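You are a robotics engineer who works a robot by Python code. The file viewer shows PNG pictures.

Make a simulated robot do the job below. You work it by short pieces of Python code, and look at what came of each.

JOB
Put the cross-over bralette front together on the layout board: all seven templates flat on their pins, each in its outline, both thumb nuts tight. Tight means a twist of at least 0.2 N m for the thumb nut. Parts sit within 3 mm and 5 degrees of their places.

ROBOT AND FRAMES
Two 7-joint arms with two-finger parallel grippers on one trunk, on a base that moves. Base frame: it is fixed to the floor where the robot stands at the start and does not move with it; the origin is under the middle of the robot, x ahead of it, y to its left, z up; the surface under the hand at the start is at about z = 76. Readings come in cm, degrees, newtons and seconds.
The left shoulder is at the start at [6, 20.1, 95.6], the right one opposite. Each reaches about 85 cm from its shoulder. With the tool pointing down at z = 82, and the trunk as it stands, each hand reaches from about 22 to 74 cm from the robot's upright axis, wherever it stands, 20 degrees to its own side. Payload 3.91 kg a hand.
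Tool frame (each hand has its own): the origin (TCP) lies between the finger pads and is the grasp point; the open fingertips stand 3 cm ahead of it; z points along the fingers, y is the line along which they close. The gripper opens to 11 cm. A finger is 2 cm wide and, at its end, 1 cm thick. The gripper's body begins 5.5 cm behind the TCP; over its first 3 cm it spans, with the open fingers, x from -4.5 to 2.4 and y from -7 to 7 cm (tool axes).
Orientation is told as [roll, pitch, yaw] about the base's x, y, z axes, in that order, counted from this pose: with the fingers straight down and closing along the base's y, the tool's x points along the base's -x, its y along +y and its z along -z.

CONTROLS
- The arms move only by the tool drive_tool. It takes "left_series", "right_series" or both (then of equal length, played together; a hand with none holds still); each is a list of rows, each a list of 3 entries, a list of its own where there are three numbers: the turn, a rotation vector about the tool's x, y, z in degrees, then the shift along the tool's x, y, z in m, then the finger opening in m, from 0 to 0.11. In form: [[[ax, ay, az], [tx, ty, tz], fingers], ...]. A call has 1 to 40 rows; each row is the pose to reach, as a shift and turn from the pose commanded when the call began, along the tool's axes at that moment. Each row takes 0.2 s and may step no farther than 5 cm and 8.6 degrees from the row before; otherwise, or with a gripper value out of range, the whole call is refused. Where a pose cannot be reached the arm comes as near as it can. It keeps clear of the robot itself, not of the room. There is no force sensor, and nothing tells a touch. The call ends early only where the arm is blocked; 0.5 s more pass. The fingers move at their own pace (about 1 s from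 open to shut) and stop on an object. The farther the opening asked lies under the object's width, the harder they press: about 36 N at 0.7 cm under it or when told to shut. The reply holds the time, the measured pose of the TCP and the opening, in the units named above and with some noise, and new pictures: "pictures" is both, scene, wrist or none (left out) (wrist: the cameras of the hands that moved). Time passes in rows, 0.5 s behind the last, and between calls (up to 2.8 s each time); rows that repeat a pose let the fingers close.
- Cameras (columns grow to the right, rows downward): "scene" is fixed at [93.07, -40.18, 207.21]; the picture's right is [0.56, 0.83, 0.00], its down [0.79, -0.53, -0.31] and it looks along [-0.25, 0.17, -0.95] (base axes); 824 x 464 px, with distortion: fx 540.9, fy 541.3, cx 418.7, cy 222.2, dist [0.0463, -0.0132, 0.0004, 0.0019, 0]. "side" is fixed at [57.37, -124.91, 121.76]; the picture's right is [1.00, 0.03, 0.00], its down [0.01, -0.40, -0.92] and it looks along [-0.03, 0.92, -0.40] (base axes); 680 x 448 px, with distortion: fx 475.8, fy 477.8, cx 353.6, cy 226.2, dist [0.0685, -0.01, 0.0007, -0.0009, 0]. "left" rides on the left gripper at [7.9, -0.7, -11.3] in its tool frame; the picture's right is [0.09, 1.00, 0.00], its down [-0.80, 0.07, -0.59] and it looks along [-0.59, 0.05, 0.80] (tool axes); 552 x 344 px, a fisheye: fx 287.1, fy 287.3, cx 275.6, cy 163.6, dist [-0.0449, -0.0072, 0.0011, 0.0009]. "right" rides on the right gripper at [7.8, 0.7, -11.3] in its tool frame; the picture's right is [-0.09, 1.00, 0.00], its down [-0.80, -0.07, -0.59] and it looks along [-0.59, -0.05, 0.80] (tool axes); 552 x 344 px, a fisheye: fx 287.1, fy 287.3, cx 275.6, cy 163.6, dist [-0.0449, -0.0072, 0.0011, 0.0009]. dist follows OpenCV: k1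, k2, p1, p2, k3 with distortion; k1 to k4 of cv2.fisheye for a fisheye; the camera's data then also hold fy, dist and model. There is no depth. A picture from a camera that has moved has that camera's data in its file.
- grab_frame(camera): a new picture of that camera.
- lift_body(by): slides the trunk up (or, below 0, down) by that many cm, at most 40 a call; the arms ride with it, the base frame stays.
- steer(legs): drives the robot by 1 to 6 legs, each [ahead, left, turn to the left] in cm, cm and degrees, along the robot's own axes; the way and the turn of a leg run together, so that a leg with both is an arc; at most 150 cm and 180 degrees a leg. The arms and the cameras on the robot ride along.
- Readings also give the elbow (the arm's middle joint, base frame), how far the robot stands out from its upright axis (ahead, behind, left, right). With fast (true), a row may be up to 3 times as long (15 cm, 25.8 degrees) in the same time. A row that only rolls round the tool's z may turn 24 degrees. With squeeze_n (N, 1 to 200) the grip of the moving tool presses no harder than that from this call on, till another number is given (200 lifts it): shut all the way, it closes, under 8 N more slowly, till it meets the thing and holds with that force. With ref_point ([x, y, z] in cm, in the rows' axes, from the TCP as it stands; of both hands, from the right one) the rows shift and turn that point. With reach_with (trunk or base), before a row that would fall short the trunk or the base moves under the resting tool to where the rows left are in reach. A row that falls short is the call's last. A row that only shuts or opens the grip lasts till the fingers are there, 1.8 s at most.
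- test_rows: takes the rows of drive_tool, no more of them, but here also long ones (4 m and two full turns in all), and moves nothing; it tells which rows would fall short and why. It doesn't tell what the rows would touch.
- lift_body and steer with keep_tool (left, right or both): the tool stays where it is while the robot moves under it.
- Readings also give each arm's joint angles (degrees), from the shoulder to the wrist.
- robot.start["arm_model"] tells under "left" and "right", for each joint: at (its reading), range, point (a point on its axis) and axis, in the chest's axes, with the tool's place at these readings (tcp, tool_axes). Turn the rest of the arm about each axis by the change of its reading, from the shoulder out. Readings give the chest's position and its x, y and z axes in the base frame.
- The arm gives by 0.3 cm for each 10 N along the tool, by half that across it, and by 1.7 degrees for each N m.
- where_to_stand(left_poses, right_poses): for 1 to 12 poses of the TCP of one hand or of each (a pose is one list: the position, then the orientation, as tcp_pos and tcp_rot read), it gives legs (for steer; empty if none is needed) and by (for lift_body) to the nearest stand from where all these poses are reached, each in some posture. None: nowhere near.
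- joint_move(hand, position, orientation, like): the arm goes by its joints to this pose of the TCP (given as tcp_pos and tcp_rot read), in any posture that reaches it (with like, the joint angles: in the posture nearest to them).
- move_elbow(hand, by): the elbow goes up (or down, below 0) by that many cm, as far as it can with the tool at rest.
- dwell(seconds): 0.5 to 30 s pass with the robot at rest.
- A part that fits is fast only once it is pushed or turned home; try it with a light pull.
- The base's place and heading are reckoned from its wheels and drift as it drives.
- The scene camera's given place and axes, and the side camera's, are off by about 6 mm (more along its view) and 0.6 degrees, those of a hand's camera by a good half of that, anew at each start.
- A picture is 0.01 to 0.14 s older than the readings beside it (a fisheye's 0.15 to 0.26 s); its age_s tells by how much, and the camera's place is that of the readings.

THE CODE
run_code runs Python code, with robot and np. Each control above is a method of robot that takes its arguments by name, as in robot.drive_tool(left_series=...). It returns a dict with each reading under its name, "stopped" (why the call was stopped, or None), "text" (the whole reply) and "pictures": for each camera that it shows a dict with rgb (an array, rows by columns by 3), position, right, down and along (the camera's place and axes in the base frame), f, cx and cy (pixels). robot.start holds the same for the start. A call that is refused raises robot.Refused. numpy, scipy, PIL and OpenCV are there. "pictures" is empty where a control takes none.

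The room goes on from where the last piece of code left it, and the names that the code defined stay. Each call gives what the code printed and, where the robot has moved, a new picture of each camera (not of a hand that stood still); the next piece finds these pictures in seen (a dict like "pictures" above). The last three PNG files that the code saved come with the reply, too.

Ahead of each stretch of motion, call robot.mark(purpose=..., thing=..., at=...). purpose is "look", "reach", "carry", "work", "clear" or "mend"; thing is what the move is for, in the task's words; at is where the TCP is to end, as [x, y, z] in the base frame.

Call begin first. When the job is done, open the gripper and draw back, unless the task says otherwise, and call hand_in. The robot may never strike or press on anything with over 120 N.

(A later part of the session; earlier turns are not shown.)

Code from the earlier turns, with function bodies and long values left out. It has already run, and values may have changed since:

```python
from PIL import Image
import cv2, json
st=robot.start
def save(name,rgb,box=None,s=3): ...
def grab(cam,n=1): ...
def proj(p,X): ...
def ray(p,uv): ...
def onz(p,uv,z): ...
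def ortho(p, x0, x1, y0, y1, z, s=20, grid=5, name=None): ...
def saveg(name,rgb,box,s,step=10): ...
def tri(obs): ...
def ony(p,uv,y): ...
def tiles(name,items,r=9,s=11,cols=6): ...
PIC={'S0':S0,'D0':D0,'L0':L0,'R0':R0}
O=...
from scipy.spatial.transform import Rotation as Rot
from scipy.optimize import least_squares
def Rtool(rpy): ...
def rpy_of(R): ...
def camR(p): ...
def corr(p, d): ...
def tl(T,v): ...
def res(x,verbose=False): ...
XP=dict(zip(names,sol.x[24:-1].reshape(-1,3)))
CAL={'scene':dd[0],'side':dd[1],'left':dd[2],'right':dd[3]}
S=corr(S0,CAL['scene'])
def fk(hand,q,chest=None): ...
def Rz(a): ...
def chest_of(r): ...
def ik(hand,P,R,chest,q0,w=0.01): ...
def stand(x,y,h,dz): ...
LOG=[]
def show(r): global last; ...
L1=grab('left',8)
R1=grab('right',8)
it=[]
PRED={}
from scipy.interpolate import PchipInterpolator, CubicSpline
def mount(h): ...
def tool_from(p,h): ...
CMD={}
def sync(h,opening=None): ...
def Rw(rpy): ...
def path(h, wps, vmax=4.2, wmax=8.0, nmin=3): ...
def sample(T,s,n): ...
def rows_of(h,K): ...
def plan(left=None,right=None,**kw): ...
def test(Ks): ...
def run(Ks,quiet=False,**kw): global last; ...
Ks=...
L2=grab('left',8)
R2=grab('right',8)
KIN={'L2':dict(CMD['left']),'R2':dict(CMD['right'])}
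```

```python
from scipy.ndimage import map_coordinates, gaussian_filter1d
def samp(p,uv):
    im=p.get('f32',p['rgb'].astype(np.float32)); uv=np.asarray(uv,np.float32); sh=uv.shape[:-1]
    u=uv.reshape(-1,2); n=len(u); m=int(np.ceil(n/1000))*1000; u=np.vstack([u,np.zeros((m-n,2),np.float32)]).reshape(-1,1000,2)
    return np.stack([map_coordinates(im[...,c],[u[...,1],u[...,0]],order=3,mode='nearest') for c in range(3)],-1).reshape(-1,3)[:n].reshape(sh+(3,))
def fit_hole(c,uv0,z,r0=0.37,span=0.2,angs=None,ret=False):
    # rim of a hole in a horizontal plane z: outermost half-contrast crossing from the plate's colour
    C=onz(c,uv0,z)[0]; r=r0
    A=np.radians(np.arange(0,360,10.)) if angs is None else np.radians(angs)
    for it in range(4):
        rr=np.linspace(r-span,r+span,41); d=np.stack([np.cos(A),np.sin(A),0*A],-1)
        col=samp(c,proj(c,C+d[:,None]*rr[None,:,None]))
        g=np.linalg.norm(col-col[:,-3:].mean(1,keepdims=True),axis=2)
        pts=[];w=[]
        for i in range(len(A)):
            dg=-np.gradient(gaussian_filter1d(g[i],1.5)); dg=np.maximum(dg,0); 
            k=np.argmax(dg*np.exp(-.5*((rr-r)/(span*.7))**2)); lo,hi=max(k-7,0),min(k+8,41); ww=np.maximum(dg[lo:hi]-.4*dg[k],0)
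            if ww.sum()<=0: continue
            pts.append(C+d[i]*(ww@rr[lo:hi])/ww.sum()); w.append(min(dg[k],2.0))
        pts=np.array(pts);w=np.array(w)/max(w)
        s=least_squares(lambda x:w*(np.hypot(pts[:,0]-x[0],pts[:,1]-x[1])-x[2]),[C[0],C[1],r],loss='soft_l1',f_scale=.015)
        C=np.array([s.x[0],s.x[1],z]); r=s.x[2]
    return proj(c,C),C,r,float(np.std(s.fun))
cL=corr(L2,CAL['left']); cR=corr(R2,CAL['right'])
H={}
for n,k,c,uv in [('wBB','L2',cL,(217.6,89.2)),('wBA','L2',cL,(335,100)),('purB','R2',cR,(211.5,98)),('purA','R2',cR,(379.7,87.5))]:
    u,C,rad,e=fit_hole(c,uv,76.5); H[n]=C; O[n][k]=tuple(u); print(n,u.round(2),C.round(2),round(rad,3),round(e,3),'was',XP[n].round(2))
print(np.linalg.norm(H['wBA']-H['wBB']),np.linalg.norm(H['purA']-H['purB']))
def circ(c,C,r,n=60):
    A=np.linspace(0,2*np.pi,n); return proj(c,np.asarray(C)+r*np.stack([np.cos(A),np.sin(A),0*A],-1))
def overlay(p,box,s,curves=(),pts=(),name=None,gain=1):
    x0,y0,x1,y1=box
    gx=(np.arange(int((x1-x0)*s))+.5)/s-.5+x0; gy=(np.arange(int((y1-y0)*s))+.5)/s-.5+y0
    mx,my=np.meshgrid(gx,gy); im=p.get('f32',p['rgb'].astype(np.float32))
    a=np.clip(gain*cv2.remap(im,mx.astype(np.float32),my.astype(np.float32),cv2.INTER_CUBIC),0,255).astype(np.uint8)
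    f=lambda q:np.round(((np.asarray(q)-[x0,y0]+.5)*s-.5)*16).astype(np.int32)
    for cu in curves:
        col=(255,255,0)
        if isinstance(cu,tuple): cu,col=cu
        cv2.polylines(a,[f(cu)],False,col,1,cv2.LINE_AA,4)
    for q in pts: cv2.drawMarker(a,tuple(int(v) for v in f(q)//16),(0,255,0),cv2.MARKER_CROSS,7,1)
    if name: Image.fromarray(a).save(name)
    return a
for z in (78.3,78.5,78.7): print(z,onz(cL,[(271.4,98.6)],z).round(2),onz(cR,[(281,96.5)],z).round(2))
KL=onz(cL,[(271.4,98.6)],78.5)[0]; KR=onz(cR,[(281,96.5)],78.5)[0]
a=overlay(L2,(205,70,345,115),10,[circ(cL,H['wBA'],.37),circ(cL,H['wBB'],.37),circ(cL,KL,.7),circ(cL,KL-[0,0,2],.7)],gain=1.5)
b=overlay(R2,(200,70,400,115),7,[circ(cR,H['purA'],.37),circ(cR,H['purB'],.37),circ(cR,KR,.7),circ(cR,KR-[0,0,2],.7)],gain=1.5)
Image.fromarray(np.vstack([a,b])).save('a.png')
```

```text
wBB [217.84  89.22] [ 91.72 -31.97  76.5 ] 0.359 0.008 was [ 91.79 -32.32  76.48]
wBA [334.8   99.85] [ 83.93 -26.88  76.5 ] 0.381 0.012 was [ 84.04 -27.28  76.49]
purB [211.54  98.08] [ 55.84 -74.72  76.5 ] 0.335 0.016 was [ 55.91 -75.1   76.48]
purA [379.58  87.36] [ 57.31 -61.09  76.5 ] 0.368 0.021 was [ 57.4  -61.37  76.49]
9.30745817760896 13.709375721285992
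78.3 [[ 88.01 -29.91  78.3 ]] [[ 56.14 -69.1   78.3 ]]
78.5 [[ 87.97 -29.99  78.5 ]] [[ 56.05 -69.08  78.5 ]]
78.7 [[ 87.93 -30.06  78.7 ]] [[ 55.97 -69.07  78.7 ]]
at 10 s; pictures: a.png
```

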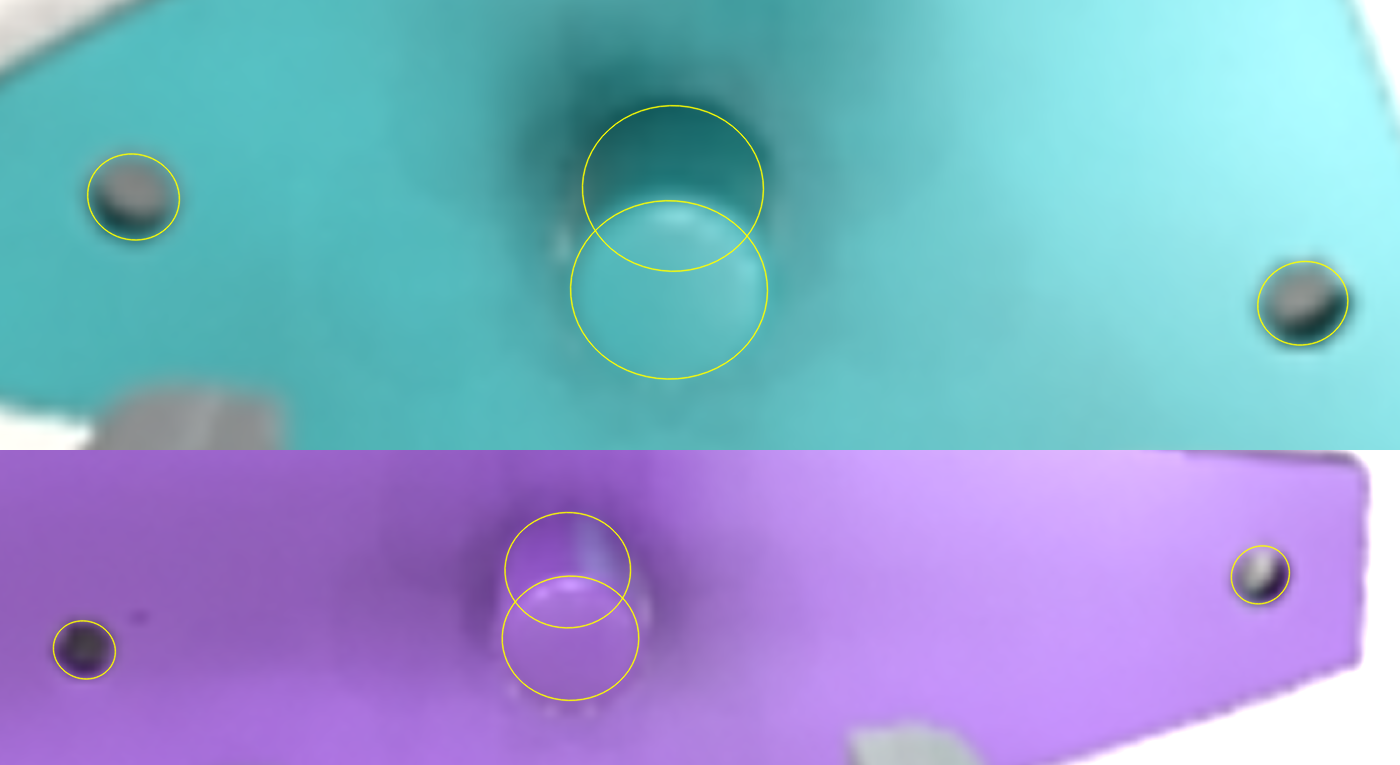

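```python
def tips(p,h,o,cal=None):
    P_,R_=tool_from(p,h); c=corr(p,CAL[h] if cal is None else cal)
    return proj(c,[P_+R_@np.array([sx*.95,sy*o/2,3]) for sx in (1,-1) for sy in (-1,1)])
print(tips(L2,'left',4.49).round(1).tolist(),tips(R2,'right',4.5).round(1).tolist())
def close(Ks,hands,o=0.,n=1):
    for h in Ks:
        k=Ks[h][-1].copy()
        if h in hands: k[6]=o
        Ks[h]=np.vstack([Ks[h]]+[k]*n)
    return Ks
def hold(Ks,n=1): return close(Ks,(),n=n)
gl=CMD['left']['P']+[0.15,0,0]; gl[2]=79.85
gr=CMD['right']['P']+[0,0.12,0]; gr[2]=79.85
Ks=close(hold(plan(left=[(gl,57,3.2)],right=[(gr,-6.2,3.2)],vmax=2.5)),('left','right'))
robot.mark(purpose='reach',thing='knobs of the purple cup template and the left wing template',at=[float(v) for v in gr])
r=run(Ks)
L3=grab('left',8); R3=grab('right',8); PIC.update(L3=L3,R3=R3); KIN.update(L3=dict(CMD['left']),R3=dict(CMD['right']))
saveg('a.png',L3['rgb'],(90,0,430,220),4,10); saveg('b.png',R3['rgb'],(100,0,460,220),3.8,10)
```

```text
[[234.0, 111.8], [314.4, 118.5], [233.3, 140.8], [309.1, 146.8]] [[239.6, 115.4], [318.6, 109.3], [244.4, 143.3], [319.0, 137.8]]
rows 8 stopped None t 12.0 chest [27.02, -24.31, 113.53]
left cmd [ 88.1  -30.    79.85] [ 0.  0. 57.] | cam [ 88.13 -30.05  79.93] [ 0.32 -0.39 56.94] | read [87.98, -29.95, 79.89] [0.2, -0.2, 56.9] open 1.48 
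   q [-15.4, 83.2, -12.6, 51.5, -9.3, 50.7, 86.6] elbow [67.02, -18.11, 120.62]
right cmd [ 56.3  -69.28  79.85] [ 0.   0.  -6.2] | cam [ 56.2  -69.25  80.02] [ 0.08  0.19 -5.9 ] | read [56.15, -69.01, 79.93] [0.2, 0.3, -5.9] open 1.47 
   q [24.0, 49.0, -14.9, 108.2, -23.8, 14.0, -14.5] elbow [49.13, -66.22, 131.07]
at 12 s; pictures: scene, right, left, side, a.png, b.png
```

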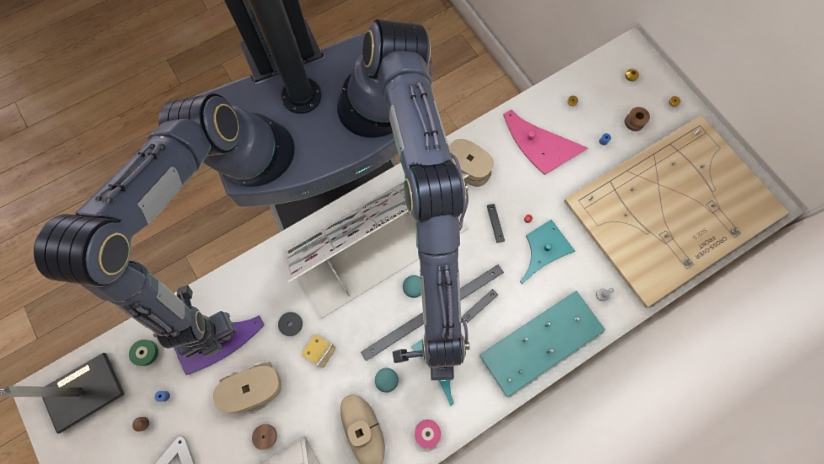

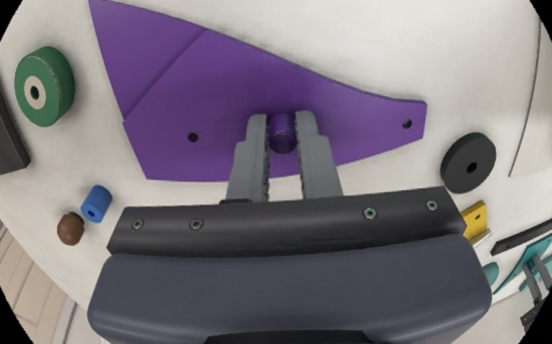

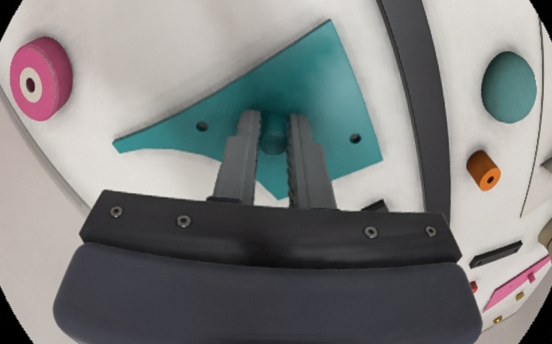

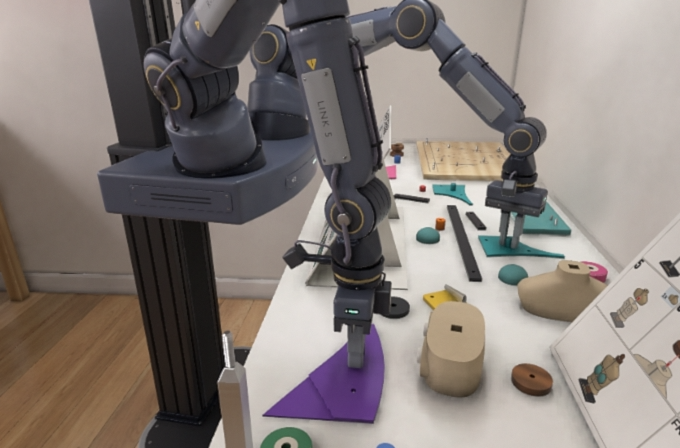

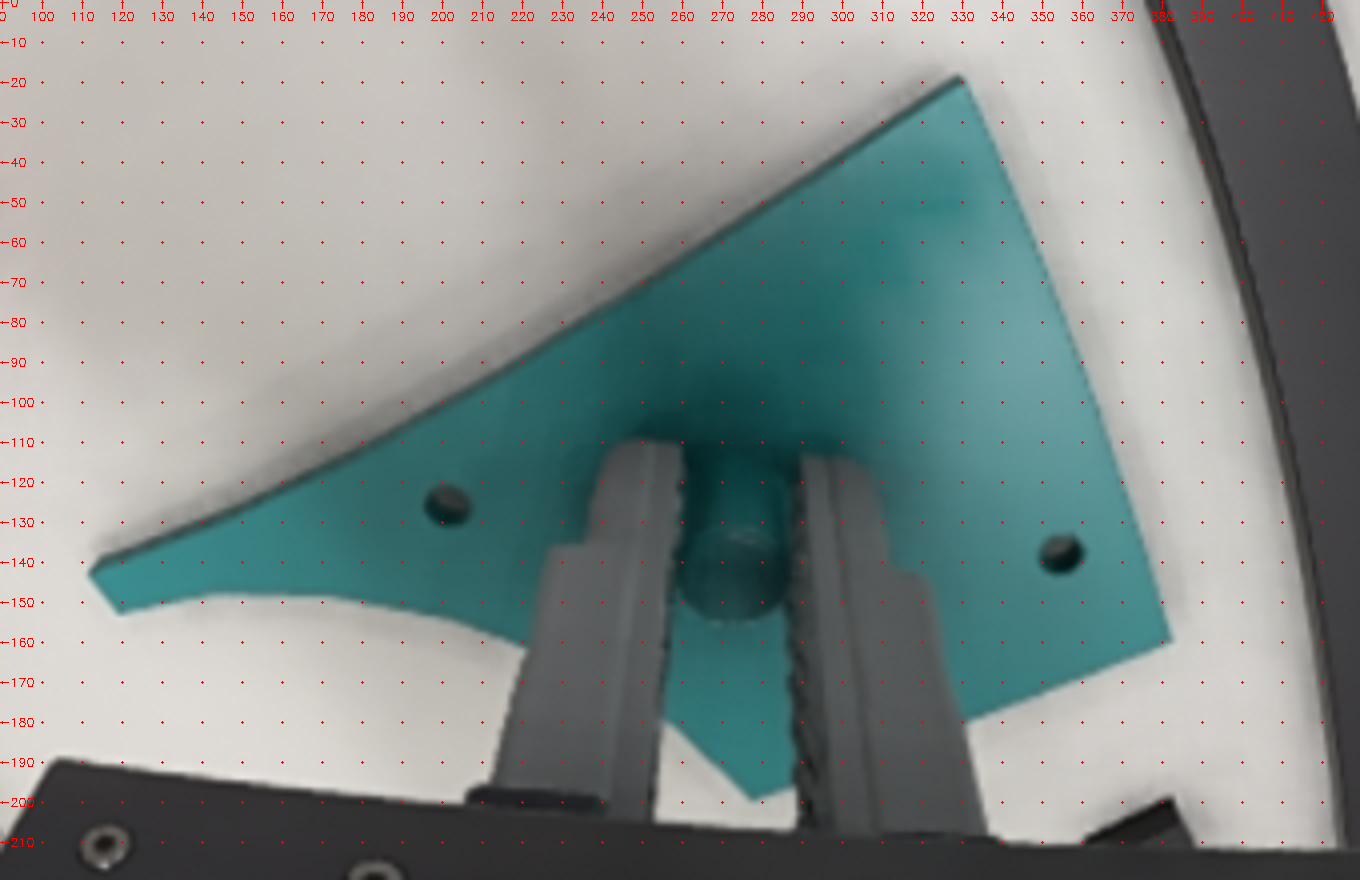

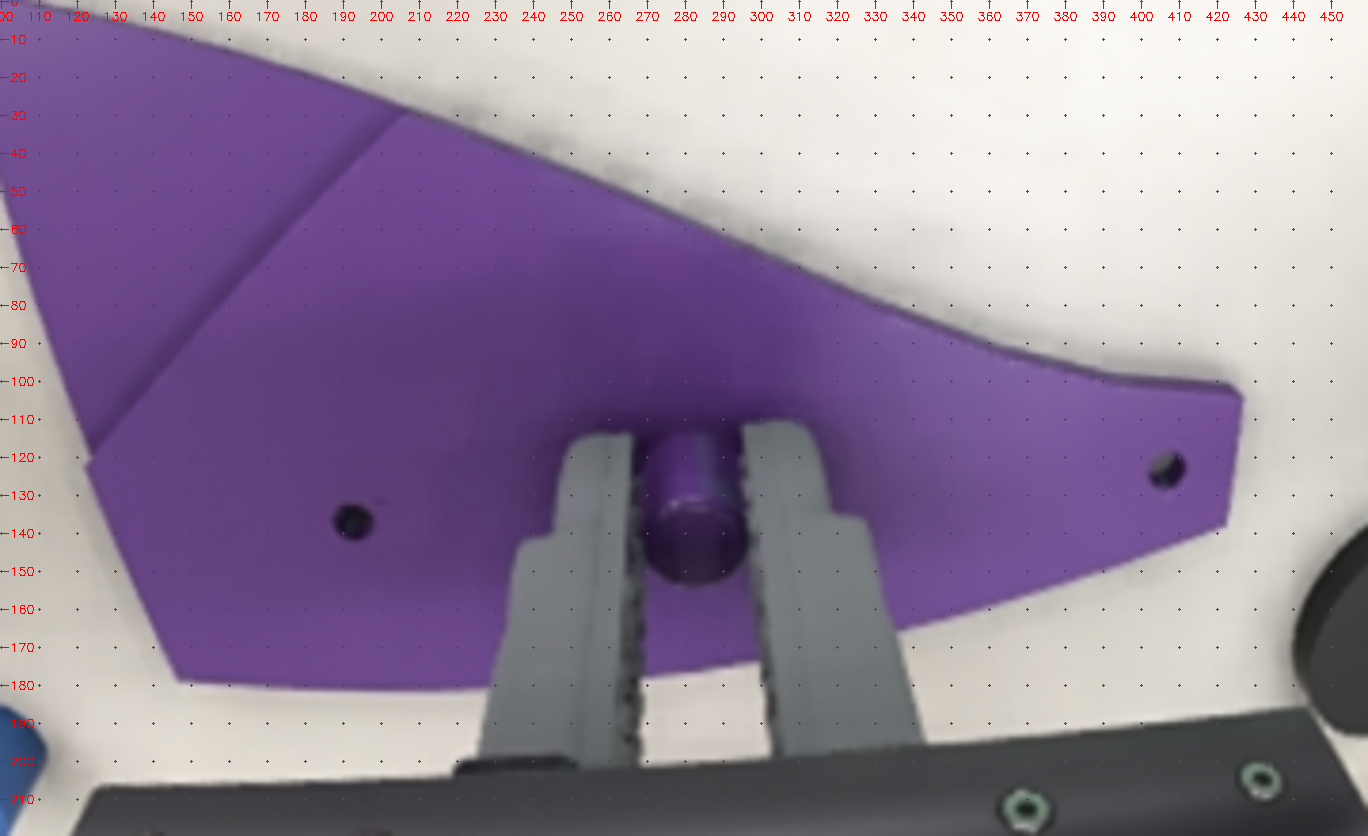

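```python
robot.mark(purpose='carry',thing='left wing template and purple cup template',at=[83.7,54.0,81.6])
pl,pr=CMD['left']['P'],CMD['right']['P']
Ks=plan(left=[(pl+[0,0.2,4],56,0),((87.2,-16.9,92),20,0)],right=[(pr+[0,0,6],-6.5,0),((58,-67.5,101),-20,0),((65.6,-57.7,112),-42,0)],vmax=3.8)
test(Ks); r=run(Ks)
L4=grab('left',6); R4=grab('right',6); PIC.update(L4=L4,R4=R4); KIN.update(L4=dict(CMD['left']),R4=dict(CMD['right']))
for k in ('L3','L4'):
    c=corr(PIC[k],CAL['left']); z=tool_from(PIC[k],'left')[0][2]-3.4
    print(k,[ (fit_hole(c,uv,z)[0].round(2),round(fit_hole(c,uv,z)[2],3)) for uv in ((201.3,126),(354.8,138))])
for k in ('R3','R4'):
    c=corr(PIC[k],CAL['right']); z=tool_from(PIC[k],'right')[0][2]-3.4
    print(k,[ (fit_hole(c,uv,z)[0].round(2),round(fit_hole(c,uv,z)[2],3)) for uv in ((192.7,137),(406.7,123.5))])
```

```text
test: every row is in reach
rows 14 stopped None t 15.9 chest [27.11, -24.28, 113.61]
left cmd [ 87.2 -16.9  92. ] [ 0.  0. 20.] | cam [ 87.06 -16.84  92.12] [ 0.01 -0.02 20.36] | read [87.01, -16.8, 92.09] [0.2, 0.0, 20.3] open 1.48 
   q [-4.8, 56.5, -5.1, 74.2, -20.2, 51.9, 45.5] elbow [64.79, -6.51, 131.86]
right cmd [ 65.6 -57.7 112. ] [  0.   0. -42.] | cam [ 65.44 -57.76 112.06] [ -0.     0.04 -41.92] | read [65.45, -57.45, 111.99] [0.1, 0.2, -42.0] open 1.47 
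   q [-10.7, 16.0, -10.9, 98.2, -18.4, 67.3, 39.4] elbow [36.69, -56.21, 144.67]
L3 [(array([201.47, 126.05]), np.float64(0.356)), (array([354.77, 138.1 ]), np.float64(0.357))]
L4 [(array([201.38, 125.97]), np.float64(0.35)), (array([354.82, 138.09]), np.float64(0.35))]
R3 [(array([192.49, 136.99]), np.float64(0.342)), (array([406.67, 123.36]), np.float64(0.35))]
R4 [(array([192.56, 136.84]), np.float64(0.351)), (array([406.78, 123.44]), np.float64(0.34))]
at 16 s; pictures: scene, right, left, side
```

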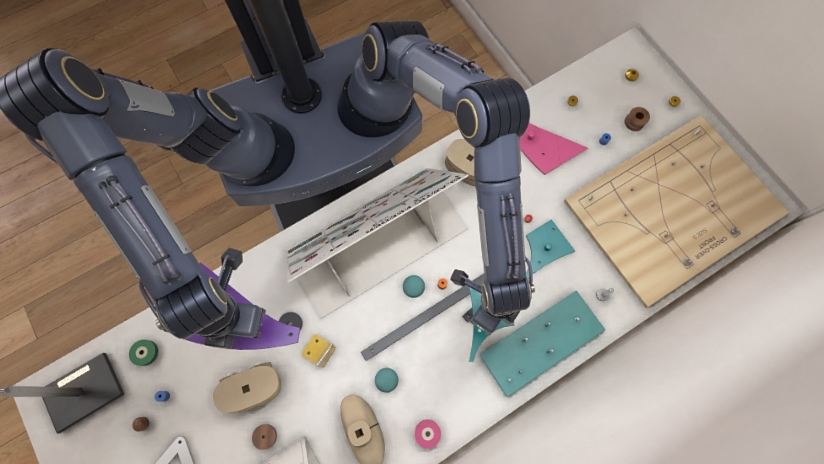

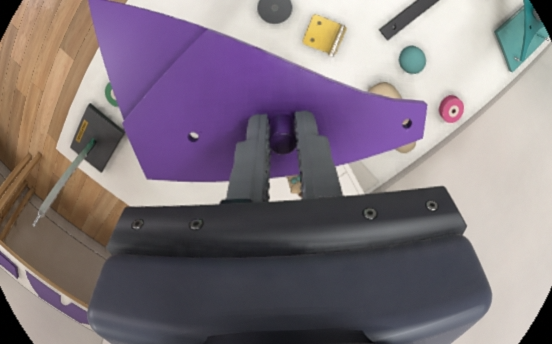

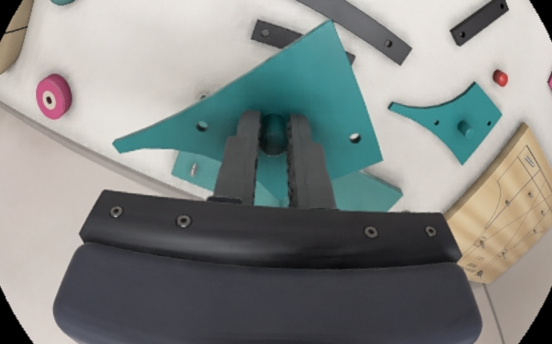

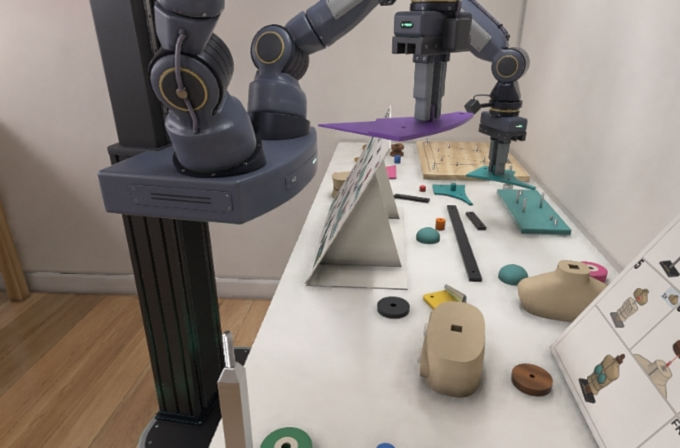

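```python
robot.mark(purpose='carry',thing='left wing template and purple cup template',at=[83.7,54.0,81.6])
r=robot.steer(legs=[[-8.1,42.7,10.2]]); show(r)
sync('left');sync('right'); print(CMD)
L5=grab('left',12); R5=grab('right',12); S1=grab('scene',6); PIC.update(L5=L5,R5=R5)
save('a.png',L5['rgb'],(0,0,552,250),2.6)
```

```text
stopped None | time 18.4 | left_tcp_pos [80.65, 35.9, 92.06] | left_tcp_rot [0.1, 0.1, 29.9] | left_opening 1.48 | left_joint angles [-4.9, 56.5, -5.0, 74.2, -20.3, 52.1, 45.1] | left_elbow [57.14, 42.4, 132.18] | right_tcp_pos [66.55, -7.65, 112.07] | right_tcp_rot [-0.2, 0.1, -32.0] | right_opening 1.47 | right_joint angles [-10.7, 16.1, -10.9, 98.1, -18.5, 67.3, 39.4] | right_elbow [37.53, -11.63, 144.53] | robot x, y, heading [22.57, 17.67, -0.3] | chest position [22.95, 18.37, 113.44] | stands out [63.1, 28.7, 30.8, 35.5] | 
{'left': {'P': array([80.76296029, 35.95555157, 92.0312924 ]), 'rpy': array([-0.08046762,  0.12971172, 29.7726777 ]), 'o': np.float64(0.0)}, 'right': {'P': array([ 66.45825882,  -7.80944272, 112.14044979]), 'rpy': array([ -0.25151441,   0.01983068, -31.99511544]), 'o': np.float64(0.0)}}
at 18 s; pictures: scene, right, left, side, a.png
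```

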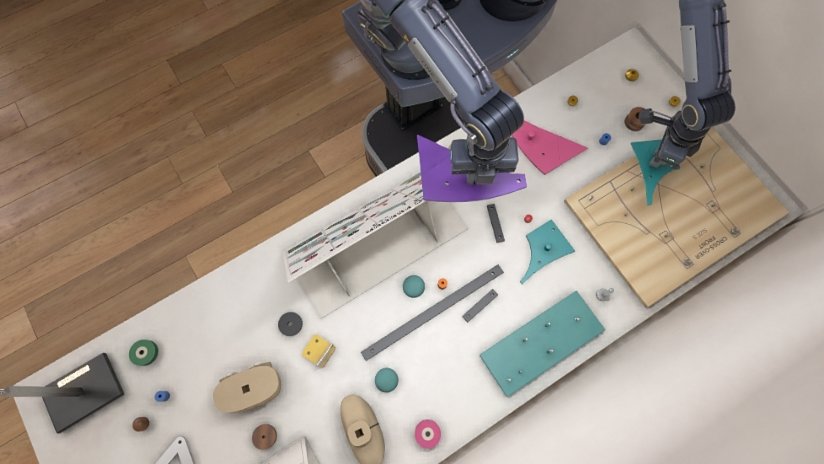

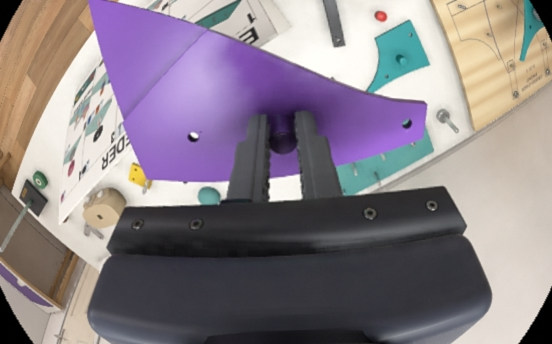

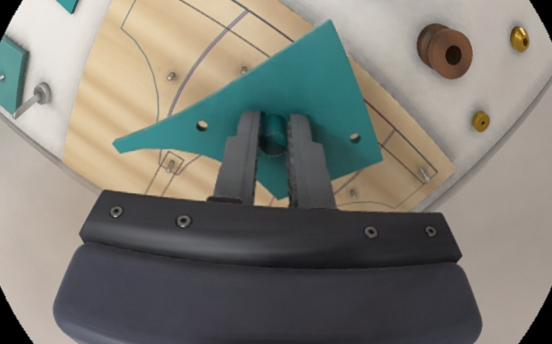

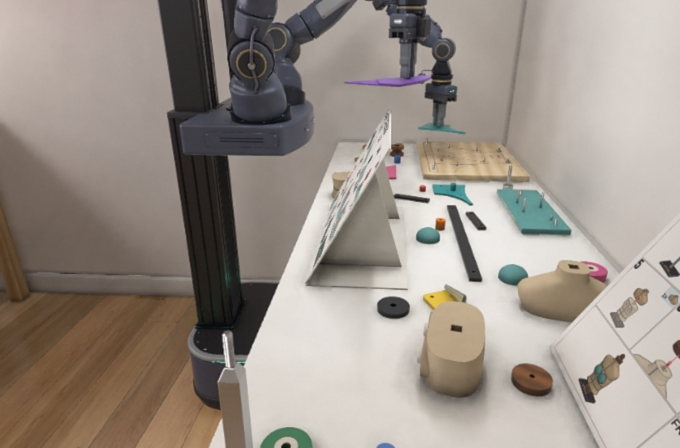

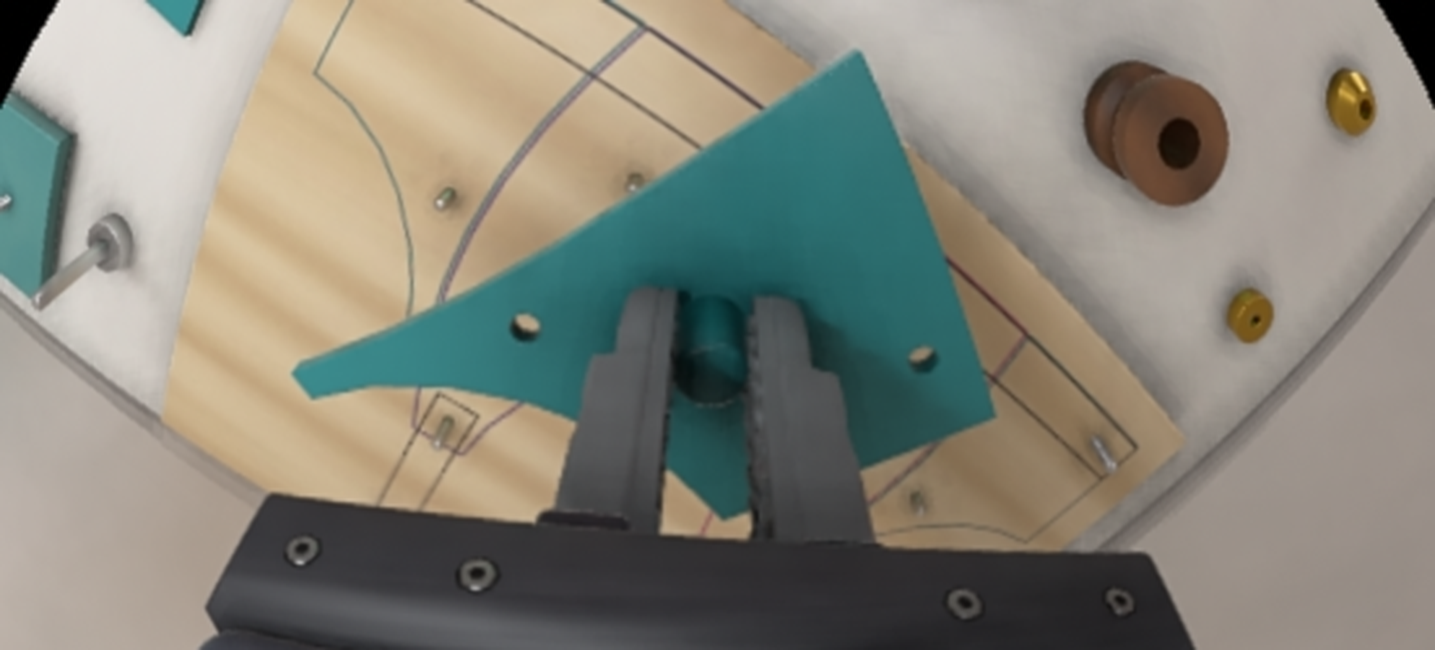

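```python
BZ=77.8; B0=np.array([77.885,39.6,BZ]); BH=-2.48
def b2w(q): return np.asarray(q,float)@Rz(BH).T+B0
def w2b(X): return (np.asarray(X,float)-B0)@Rz(BH)
def px2b(l): 
    l=np.array(l,float); return w2b(np.c_[112-l[:,1]/26,66-l[:,0]/26,np.full(len(l),BZ)])[:,:2]
def camB(c):
    q=dict(c); q['position']=w2b(c['position'])
    for k in ('right','down','along'): q[k]=np.asarray(c[k])@Rz(BH)
    return q
def resamp(K,step):
    K=np.asarray(K,float); s=np.r_[0,np.cumsum(np.linalg.norm(np.diff(K,axis=0),axis=1))]
    n=max(2,int(round(s[-1]/step))+1); u=np.linspace(0,s[-1],n)
    return CubicSpline(s,K)(u) if len(K)>2 else np.stack([np.interp(u,s,K[:,j]) for j in range(2)],1)
CUR={'bandlo':np.array([[0,0],[0,19.5]]),'bandhi':np.array([[2.5,0],[2.5,19.5]]),'side':np.array([[0,19.5],[7.8,19.5]]),
 'arm':resamp(px2b([(188,662),(245,656),(300,630),(360,580),(400,525),(418,466)]),1.6),
 'outer':resamp(px2b([(441,875),(428,800),(421,700),(423,600),(443,480)]),2.5),
 'outer2':resamp(px2b([(449,462),(464,415),(486,358)]),2.2),
 'top':np.array([[20,6.1],[20,8.7]]),
 'inner':resamp(px2b([(553,361),(560,420),(580,490),(630,590),(694,706),(750,805),(798,890)]),1.8),
 'sin':np.array([[17.4,6.4],[27.6,6.4]]),'sout':np.array([[17.4,8.45],[27.6,8.45]]),'slo':np.array([[17.4,6.4],[17.4,8.45]]),'shi':np.array([[27.6,6.4],[27.6,8.45]])}
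CUR={k:v.astype(float) for k,v in CUR.items()}
def dense(K,step=0.25):
    K=np.asarray(K); s=np.r_[0,np.cumsum(np.linalg.norm(np.diff(K,axis=0),axis=1))]
    u=np.arange(0.15,s[-1]-0.1,step); I=np.eye(len(K))
    W=CubicSpline(s,I) if len(K)>2 else (lambda x:np.stack([1-x/s[-1],x/s[-1]],1))
    Wm=W(u); T=(W(u+.01)-W(u-.01))@K; T/=np.linalg.norm(T,axis=1,keepdims=True)
    return Wm@K,np.c_[-T[:,1],T[:,0]],Wm
PIN={'stud':[1.25,17.0,3.0],'wing':[9.25,12.1,1.0],'low':[4.8,6.6,1.0],'apex':[18.65,7.4,1.7],'top':[26.45,7.4,1.7]}
def board_pts():
    P=[];N=[];ID=[]
    for k,K in CUR.items():
        p,n,W=dense(K)
        for sg in (1,-1):
            P.append(p*[1,sg]);N.append(n*[1,sg]);ID+=[(k,i,sg) for i in range(len(p))]
    return np.vstack(P),np.vstack(N),ID
def z0(P,z=0.): return np.concatenate([P,np.full(P.shape[:-1]+(1,),z)],-1)
def bortho(c,u0,u1,v0,v1,z=0,s=30,lines=True,gain=1.,pins=True):
    H=int((u1-u0)*s);W=int((v1-v0)*s); us=u1-(np.arange(H)+.5)/s; vs=v1-(np.arange(W)+.5)/s
    X=np.stack([np.repeat(us[:,None],W,1),np.repeat(vs[None],H,0),np.full((H,W),z)],-1); uv=proj(c,X).astype(np.float32)
    im=np.clip(gain*cv2.remap(c.get('f32',c['rgb'].astype(np.float32)),uv[...,0],uv[...,1],cv2.INTER_CUBIC),0,255).astype(np.uint8)
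    if lines:
        P,N,ID=board_pts()
        for q in P[::2]: cv2.circle(im,(int(((v1-q[1])*s-.5)*16),int(((u1-q[0])*s-.5)*16)),14,(255,0,0),-1,cv2.LINE_AA,4)
    if pins:
        for q in PIN.values():
            for sg in (1,-1): cv2.circle(im,(int(((v1-sg*q[1])*s-.5)*16),int(((u1-q[0])*s-.5)*16)),int(.25*s*16),(0,0,255),1,cv2.LINE_AA,4)
    return im
BC={'S0':camB(S),'L5':camB(corr(L5,CAL['left'])),'L1':camB(corr(L1,CAL['left']))}
Image.fromarray(bortho(BC['S0'],-3,30,-23,23)).save('a.png'); Image.fromarray(bortho(BC['L5'],-3,30,-23,23)).save('b.png'); Image.fromarray(bortho(BC['L1'],-3,30,-23,23)).save('c.png')
```

```text
at 18 s; pictures: a.png, b.png, c.png
```

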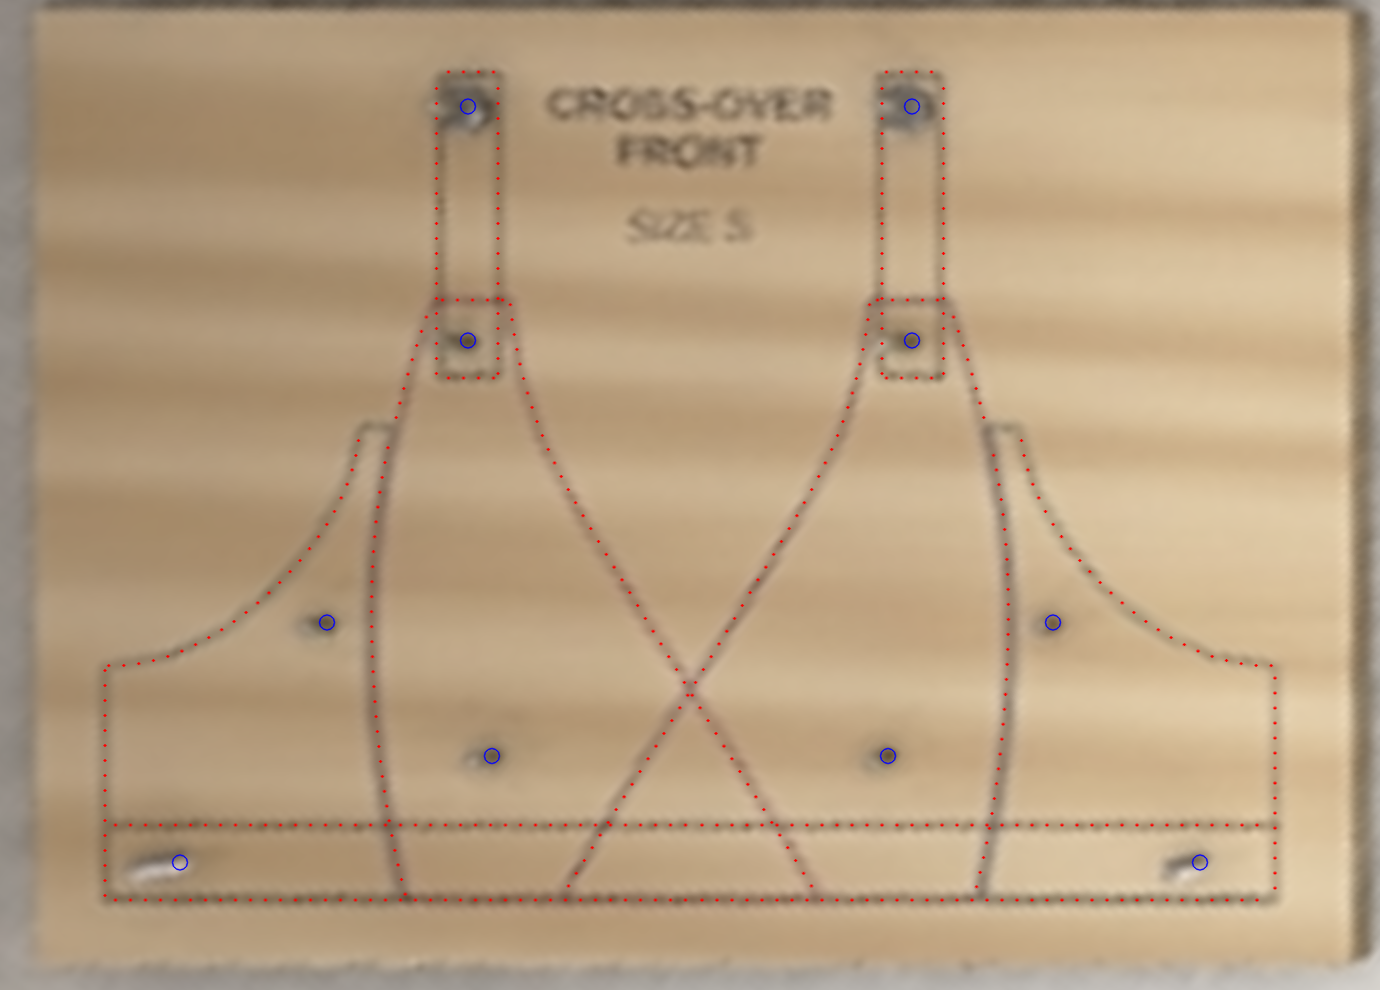

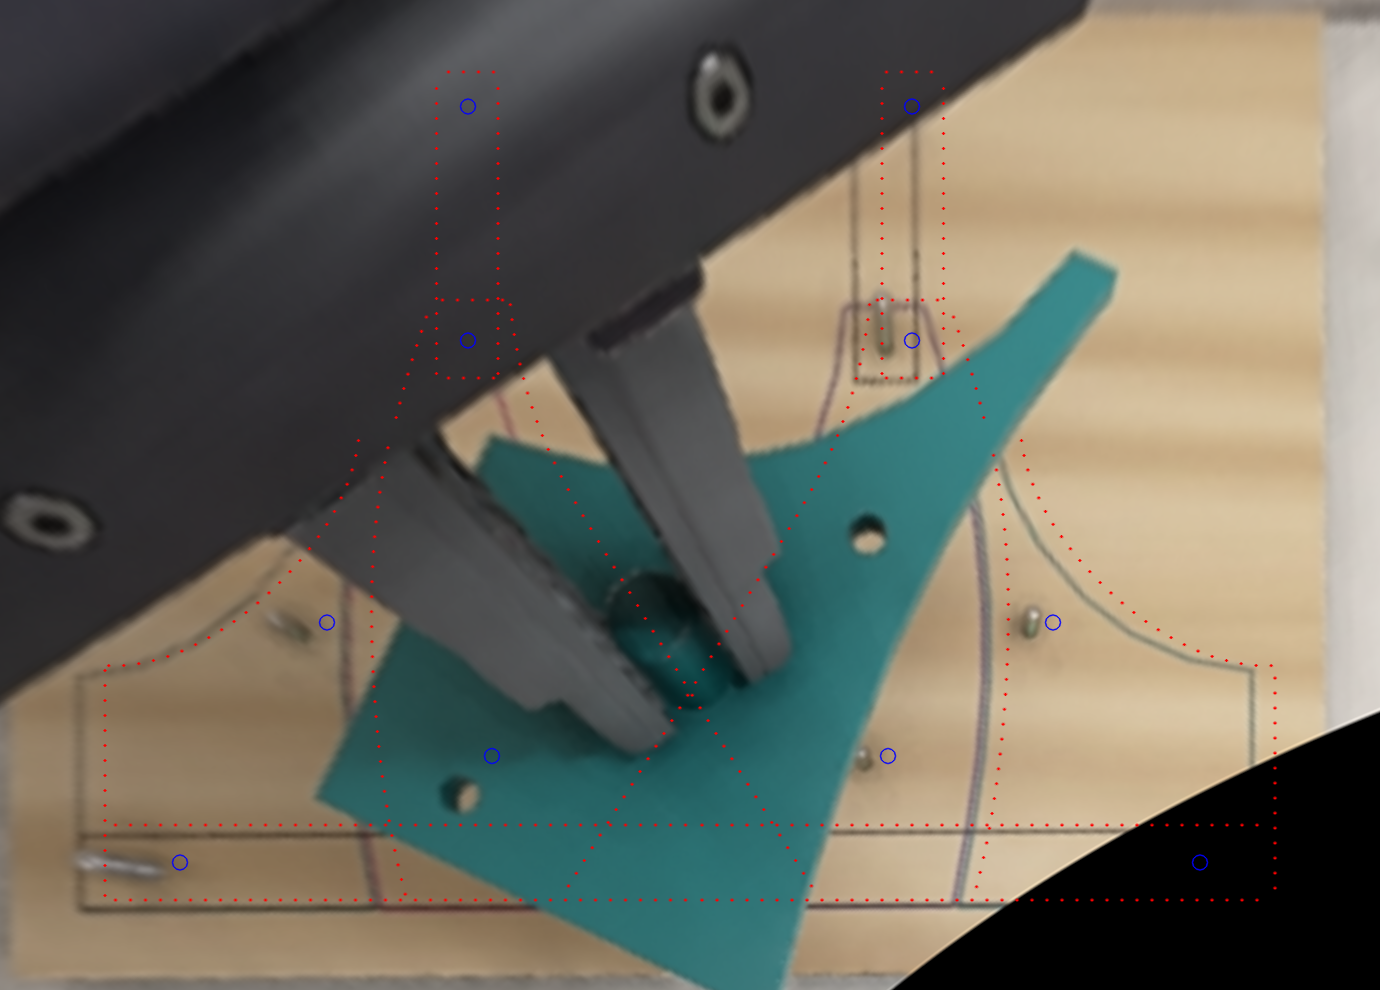

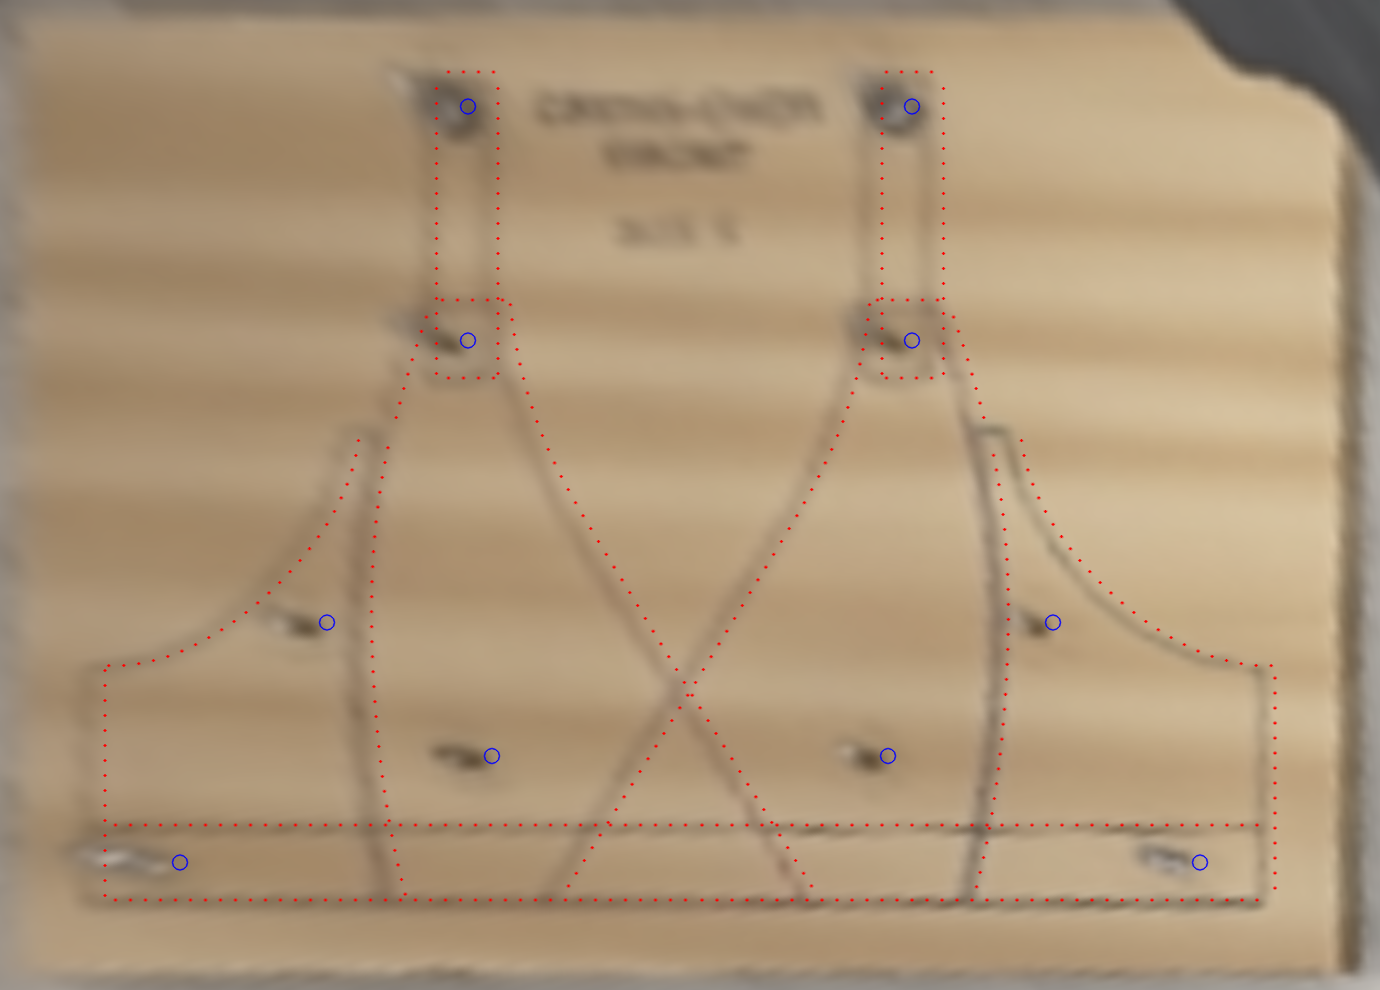

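```python
def movecam(c,d,ctr=None):
    # shift (cm) and turn (deg) in the board's axes, about the camera
    q=dict(c); R=Rot.from_rotvec(np.radians(d[3:6])).as_matrix(); q['position']=np.asarray(c['position'])+d[:3]
    for k in ('right','down','along'): q[k]=R@c[k]
    return q
def woodlike(col):
    r,g,b=col[...,0],col[...,1],col[...,2]
    return (r>60)&(r>g*1.04)&(g>b*1.10)&(r<g*1.42)&(g<b*1.75)
def ridges(c,span=0.35,excl=None):
    P,N,ID=board_pts(); names=np.array([i[0] for i in ID]); sg=np.array([i[2] for i in ID])
    dmat=np.linalg.norm(P[:,None]-P[None],axis=2); par=np.abs(N@N.T)>0.97
    other=((names[:,None]!=names[None])|(sg[:,None]!=sg[None]))&~(par&(np.abs(np.einsum('ijk,ik->ij',P[None]-P[:,None],N))<.1))
    ok=np.where(other,dmat,9).min(1)>0.55
    uv=proj(c,z0(P)); px=0.1/np.linalg.norm(proj(c,z0(P+.1*N))-uv,axis=1)
    tg=proj(c,z0(P+.1*np.c_[N[:,1],-N[:,0]]))-uv; tg/=np.linalg.norm(tg,axis=1,keepdims=True); dn=proj(c,z0(P+.1*N))-uv
    px=0.1/np.abs(dn[:,0]*tg[:,1]-dn[:,1]*tg[:,0])
    H,W=c['rgb'].shape[:2]; ok&=(uv[:,0]>4)&(uv[:,0]<W-5)&(uv[:,1]>3)&(uv[:,1]<H-4)
    for q in PIN.values():
        for s_ in (1,-1):
            for z in np.linspace(0,q[2],6):
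                Q=onz(c,proj(c,[[q[0],s_*q[1],z]]),0)[0,:2]; ok&=np.linalg.norm(P-Q,axis=1)>(1.3 if q[0]>25 else .75)
    if excl is not None: ok&=~excl(P,uv)
    idx=np.where(ok)[0]; t=np.linspace(-1,1,61); half=span+np.maximum(.22,2.2*px[idx])
    off=half[:,None]*t[None]; col=samp(c,proj(c,z0(P[idx,None]+N[idx,None]*off[...,None])))
    out=[]
    for j,i in enumerate(idx):
        cl=col[j]
        if not(woodlike(cl[:5]).all() and woodlike(cl[-5:]).all()): continue
        g=cl.mean(1); a,b=g[:6].mean(),g[-6:].mean()
        if abs(a-b)>.16*max(a,b): continue
        d=1-g/(a+(b-a)*(t+1)/2); d=gaussian_filter1d(d,1); k=np.argmax(np.where(np.abs(off[j])<=span,d,-1))
        if d[k]<.06: continue
        lo=k;hi=k
        while lo>0 and d[lo-1]>.35*d[k]: lo-=1
        while hi<60 and d[hi+1]>.35*d[k]: hi+=1
        if lo<3 or hi>57: continue
        w=d[lo:hi+1]-.35*d[k]; o=w@off[j,lo:hi+1]/w.sum()
        sig=np.hypot(px[i]*.22,.015)*(2.0 if names[i]=='outer' else 1)
        out.append((i,*proj(c,z0(P[i]+o*N[i])),sig))
    return np.array(out)
def reg(c,spans=(.9,.5,.25,.15),prior=(1,1,.4,.5,.5,.7),excl=None,verbose=True,c0=None):
    P,N,ID=board_pts(); d=np.zeros(6); prior=np.array(prior,float)
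    for sp in spans:
        M=ridges(movecam(c,d),sp,excl); i=M[:,0].astype(int); w=ray(c,M[:,1:3])
        def f(d):
            ww=w@Rot.from_rotvec(np.radians(d[3:6])).as_matrix().T; o=c['position']+d[:3]; X=o+ww*(-o[2]/ww[:,2])[:,None]
            return np.r_[((X[:,:2]-P[i])*N[i]).sum(1)/M[:,3]/1.5,d/prior]
        s=least_squares(f,d,loss='soft_l1' if sp>.3 else 'cauchy',f_scale=1.); d=s.x
    cov=np.linalg.inv(s.jac.T@s.jac); e=s.fun[:-6]*M[:,3]*1.5
    if verbose: print('n',len(M),'d',d.round(3),'sd',np.sqrt(np.diag(cov)).round(3),'rms',(1.48*np.median(np.abs(e))).round(3))
    q=movecam(c,d); q['M']=M; q['cov']=cov; return q
def refine_model(keys):
    # joint: poses of the pictures + normal offsets of the knots
    P,N,ID=board_pts(); cols={};n=0;KN={}
    for k,K in CUR.items():
        T=np.gradient(K,axis=0); T/=np.linalg.norm(T,axis=1,keepdims=True); KN[k]=np.c_[-T[:,1],T[:,0]]
        m=1 if len(K)==2 else len(K); cols[k]=(n,m); n+=m
    Wd={k:dense(K) for k,K in CUR.items()}; A=np.zeros((len(P),n))
    for j,(k,i,sg) in enumerate(ID):
        a,m=cols[k]; A[j,a:a+m]=1 if m==1 else Wd[k][2][i]*(KN[k]@Wd[k][1][i])
    Ms={k:ridges(BC[k],.15,BC[k].get('excl')) for k in keys}; Ws={k:ray(BC[k],Ms[k][:,1:3]) for k in keys}
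    pr=np.full(n,.15); pr[cols['bandlo'][0]]=1e-4; pr[cols['side'][0]]=1e-4
    def f(x):
        r=[x[:n]/pr]; o_=A@x[:n]
        for j,k in enumerate(keys):
            d=x[n+6*j:n+6*j+6]; M=Ms[k]; i=M[:,0].astype(int)
            ww=Ws[k]@Rot.from_rotvec(np.radians(d[3:6])).as_matrix().T; o=BC[k]['position']+d[:3]; X=o+ww*(-o[2]/ww[:,2])[:,None]
            r+=[(((X[:,:2]-P[i])*N[i]).sum(1)-o_[i])/M[:,3]/1.5,d/np.array([.5,.5,.4,.3,.3,.3])]
        return np.concatenate(r)
    s=least_squares(f,np.zeros(n+6*len(keys)),loss='soft_l1')
    for k,(a,m) in cols.items():
        CUR[k]=CUR[k]+KN[k]*s.x[a:a+m,None]; print(k,s.x[a:a+m].round(2),end='; ')
    for j,k in enumerate(keys): BC[k]=movecam(BC[k],s.x[n+6*j:n+6*j+6])
    print()
BC['S0']=reg(BC['S0'],spans=(.3,.2),prior=(.3,.3,.3,.2,.2,.2))
BC['L5']=reg(movecam(BC['L5'],np.array([.2,-.8,0,0,0,0])),spans=(.5,.25,.15))
BC['R5']=reg(movecam(camB(corr(R5,CAL['right'])),np.array([.2,-.8,0,0,0,0])),spans=(.7,.4,.25))
for i in range(2): refine_model(['S0','L5','R5'])
for k in ('S0','L5','R5'): BC[k]=reg(BC[k],spans=(.15,))
print({k:v.round(2).tolist() for k,v in CUR.items() if len(v)==2})
def pinover(c,name,sg,r=.25):
    u,v,h=PIN[name]; v*=sg
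    return [circ(c,[u,v,0],r),circ(c,[u,v,h],r*.5)]
def pintile(c,name,sg,R=16,s=12,gain=1.2):
    u,v,h=PIN[name]; m=proj(c,[u,sg*v,h/2]); x,y=np.round(m).astype(int)
    a=overlay(c,(x-R,y-R,x+R,y+R),s,pinover(c,name,sg),gain=gain); cv2.putText(a,name+str(sg),(3,14),0,.5,(255,0,0),1); return a
c=BC['L5']
Image.fromarray(np.vstack([np.hstack([pintile(c,*t,R=14,s=16) for t in (('stud',1),('wing',1),('wing',-1))]),np.hstack([pintile(c,*t,R=14,s=16) for t in (('low',-1),('apex',-1),('stud',1))])])).save('a.png')
Image.fromarray(bortho(BC['L5'],-3,30,-23,23)).save('b.png')
```

```text
n 764 d [ 0.227  0.129  0.187 -0.078  0.081  0.024] sd [0.256 0.161 0.237 0.095 0.105 0.029] rms 0.056
n 369 d [ 0.059  0.002 -0.062  0.092  0.102 -0.289] sd [0.074 0.057 0.052 0.091 0.171 0.038] rms 0.044
n 285 d [ 0.271 -0.485 -0.106  0.715  0.652 -0.364] sd [0.162 0.123 0.233 0.192 0.165 0.084] rms 0.053
bandlo [-0.]; bandhi [0.05]; side [0.]; arm [ 0.05  0.06  0.02 -0.05 -0.05 -0.01  0.03  0.04 -0.05]; outer [ 0.12  0.07  0.06  0.07  0.02 -0.06 -0.06]; outer2 [-0.14 -0.07 -0.01]; top [0.06]; inner [ 0.03 -0.05 -0.05 -0.06 -0.06 -0.07 -0.05 -0.02  0.04  0.05  0.1   0.06  0.04  0.  ]; sin [-0.06]; sout [-0.1]; slo [-0.05]; shi [-0.]; 
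bandlo [0.]; bandhi [0.]; side [-0.]; arm [ 0.01 -0.    0.    0.    0.    0.   -0.    0.   -0.01]; outer [ 0.03 -0.    0.01  0.   -0.   -0.   -0.01]; outer2 [-0.01  0.   -0.02]; top [-0.01]; inner [ 0.   -0.01  0.   -0.    0.   -0.   -0.   -0.    0.    0.   -0.    0.01  0.01 -0.  ]; sin [-0.]; sout [0.]; slo [0.]; shi [-0.]; 
n 769 d [ 0.006 -0.002 -0.006  0.002  0.003 -0.   ] sd [0.21  0.15  0.213 0.088 0.083 0.026] rms 0.023
n 370 d [ 0.002  0.001  0.001 -0.003  0.005 -0.   ] sd [0.051 0.04  0.042 0.067 0.124 0.024] rms 0.008
n 292 d [-0.028  0.027  0.009 -0.03  -0.026 -0.01 ] sd [0.137 0.101 0.196 0.158 0.136 0.071] rms 0.031
{'bandlo': [[0.0, 0.0], [0.0, 19.5]], 'bandhi': [[2.45, 0.0], [2.45, 19.5]], 'side': [[0.0, 19.5], [7.8, 19.5]], 'top': [[19.94, 6.1], [19.94, 8.7]], 'sin': [[17.4, 6.34], [27.6, 6.34]], 'sout': [[17.4, 8.35], [27.6, 8.35]], 'slo': [[17.45, 6.4], [17.45, 8.45]], 'shi': [[27.6, 6.4], [27.6, 8.45]]}
at 18 s; pictures: a.png, b.png
```

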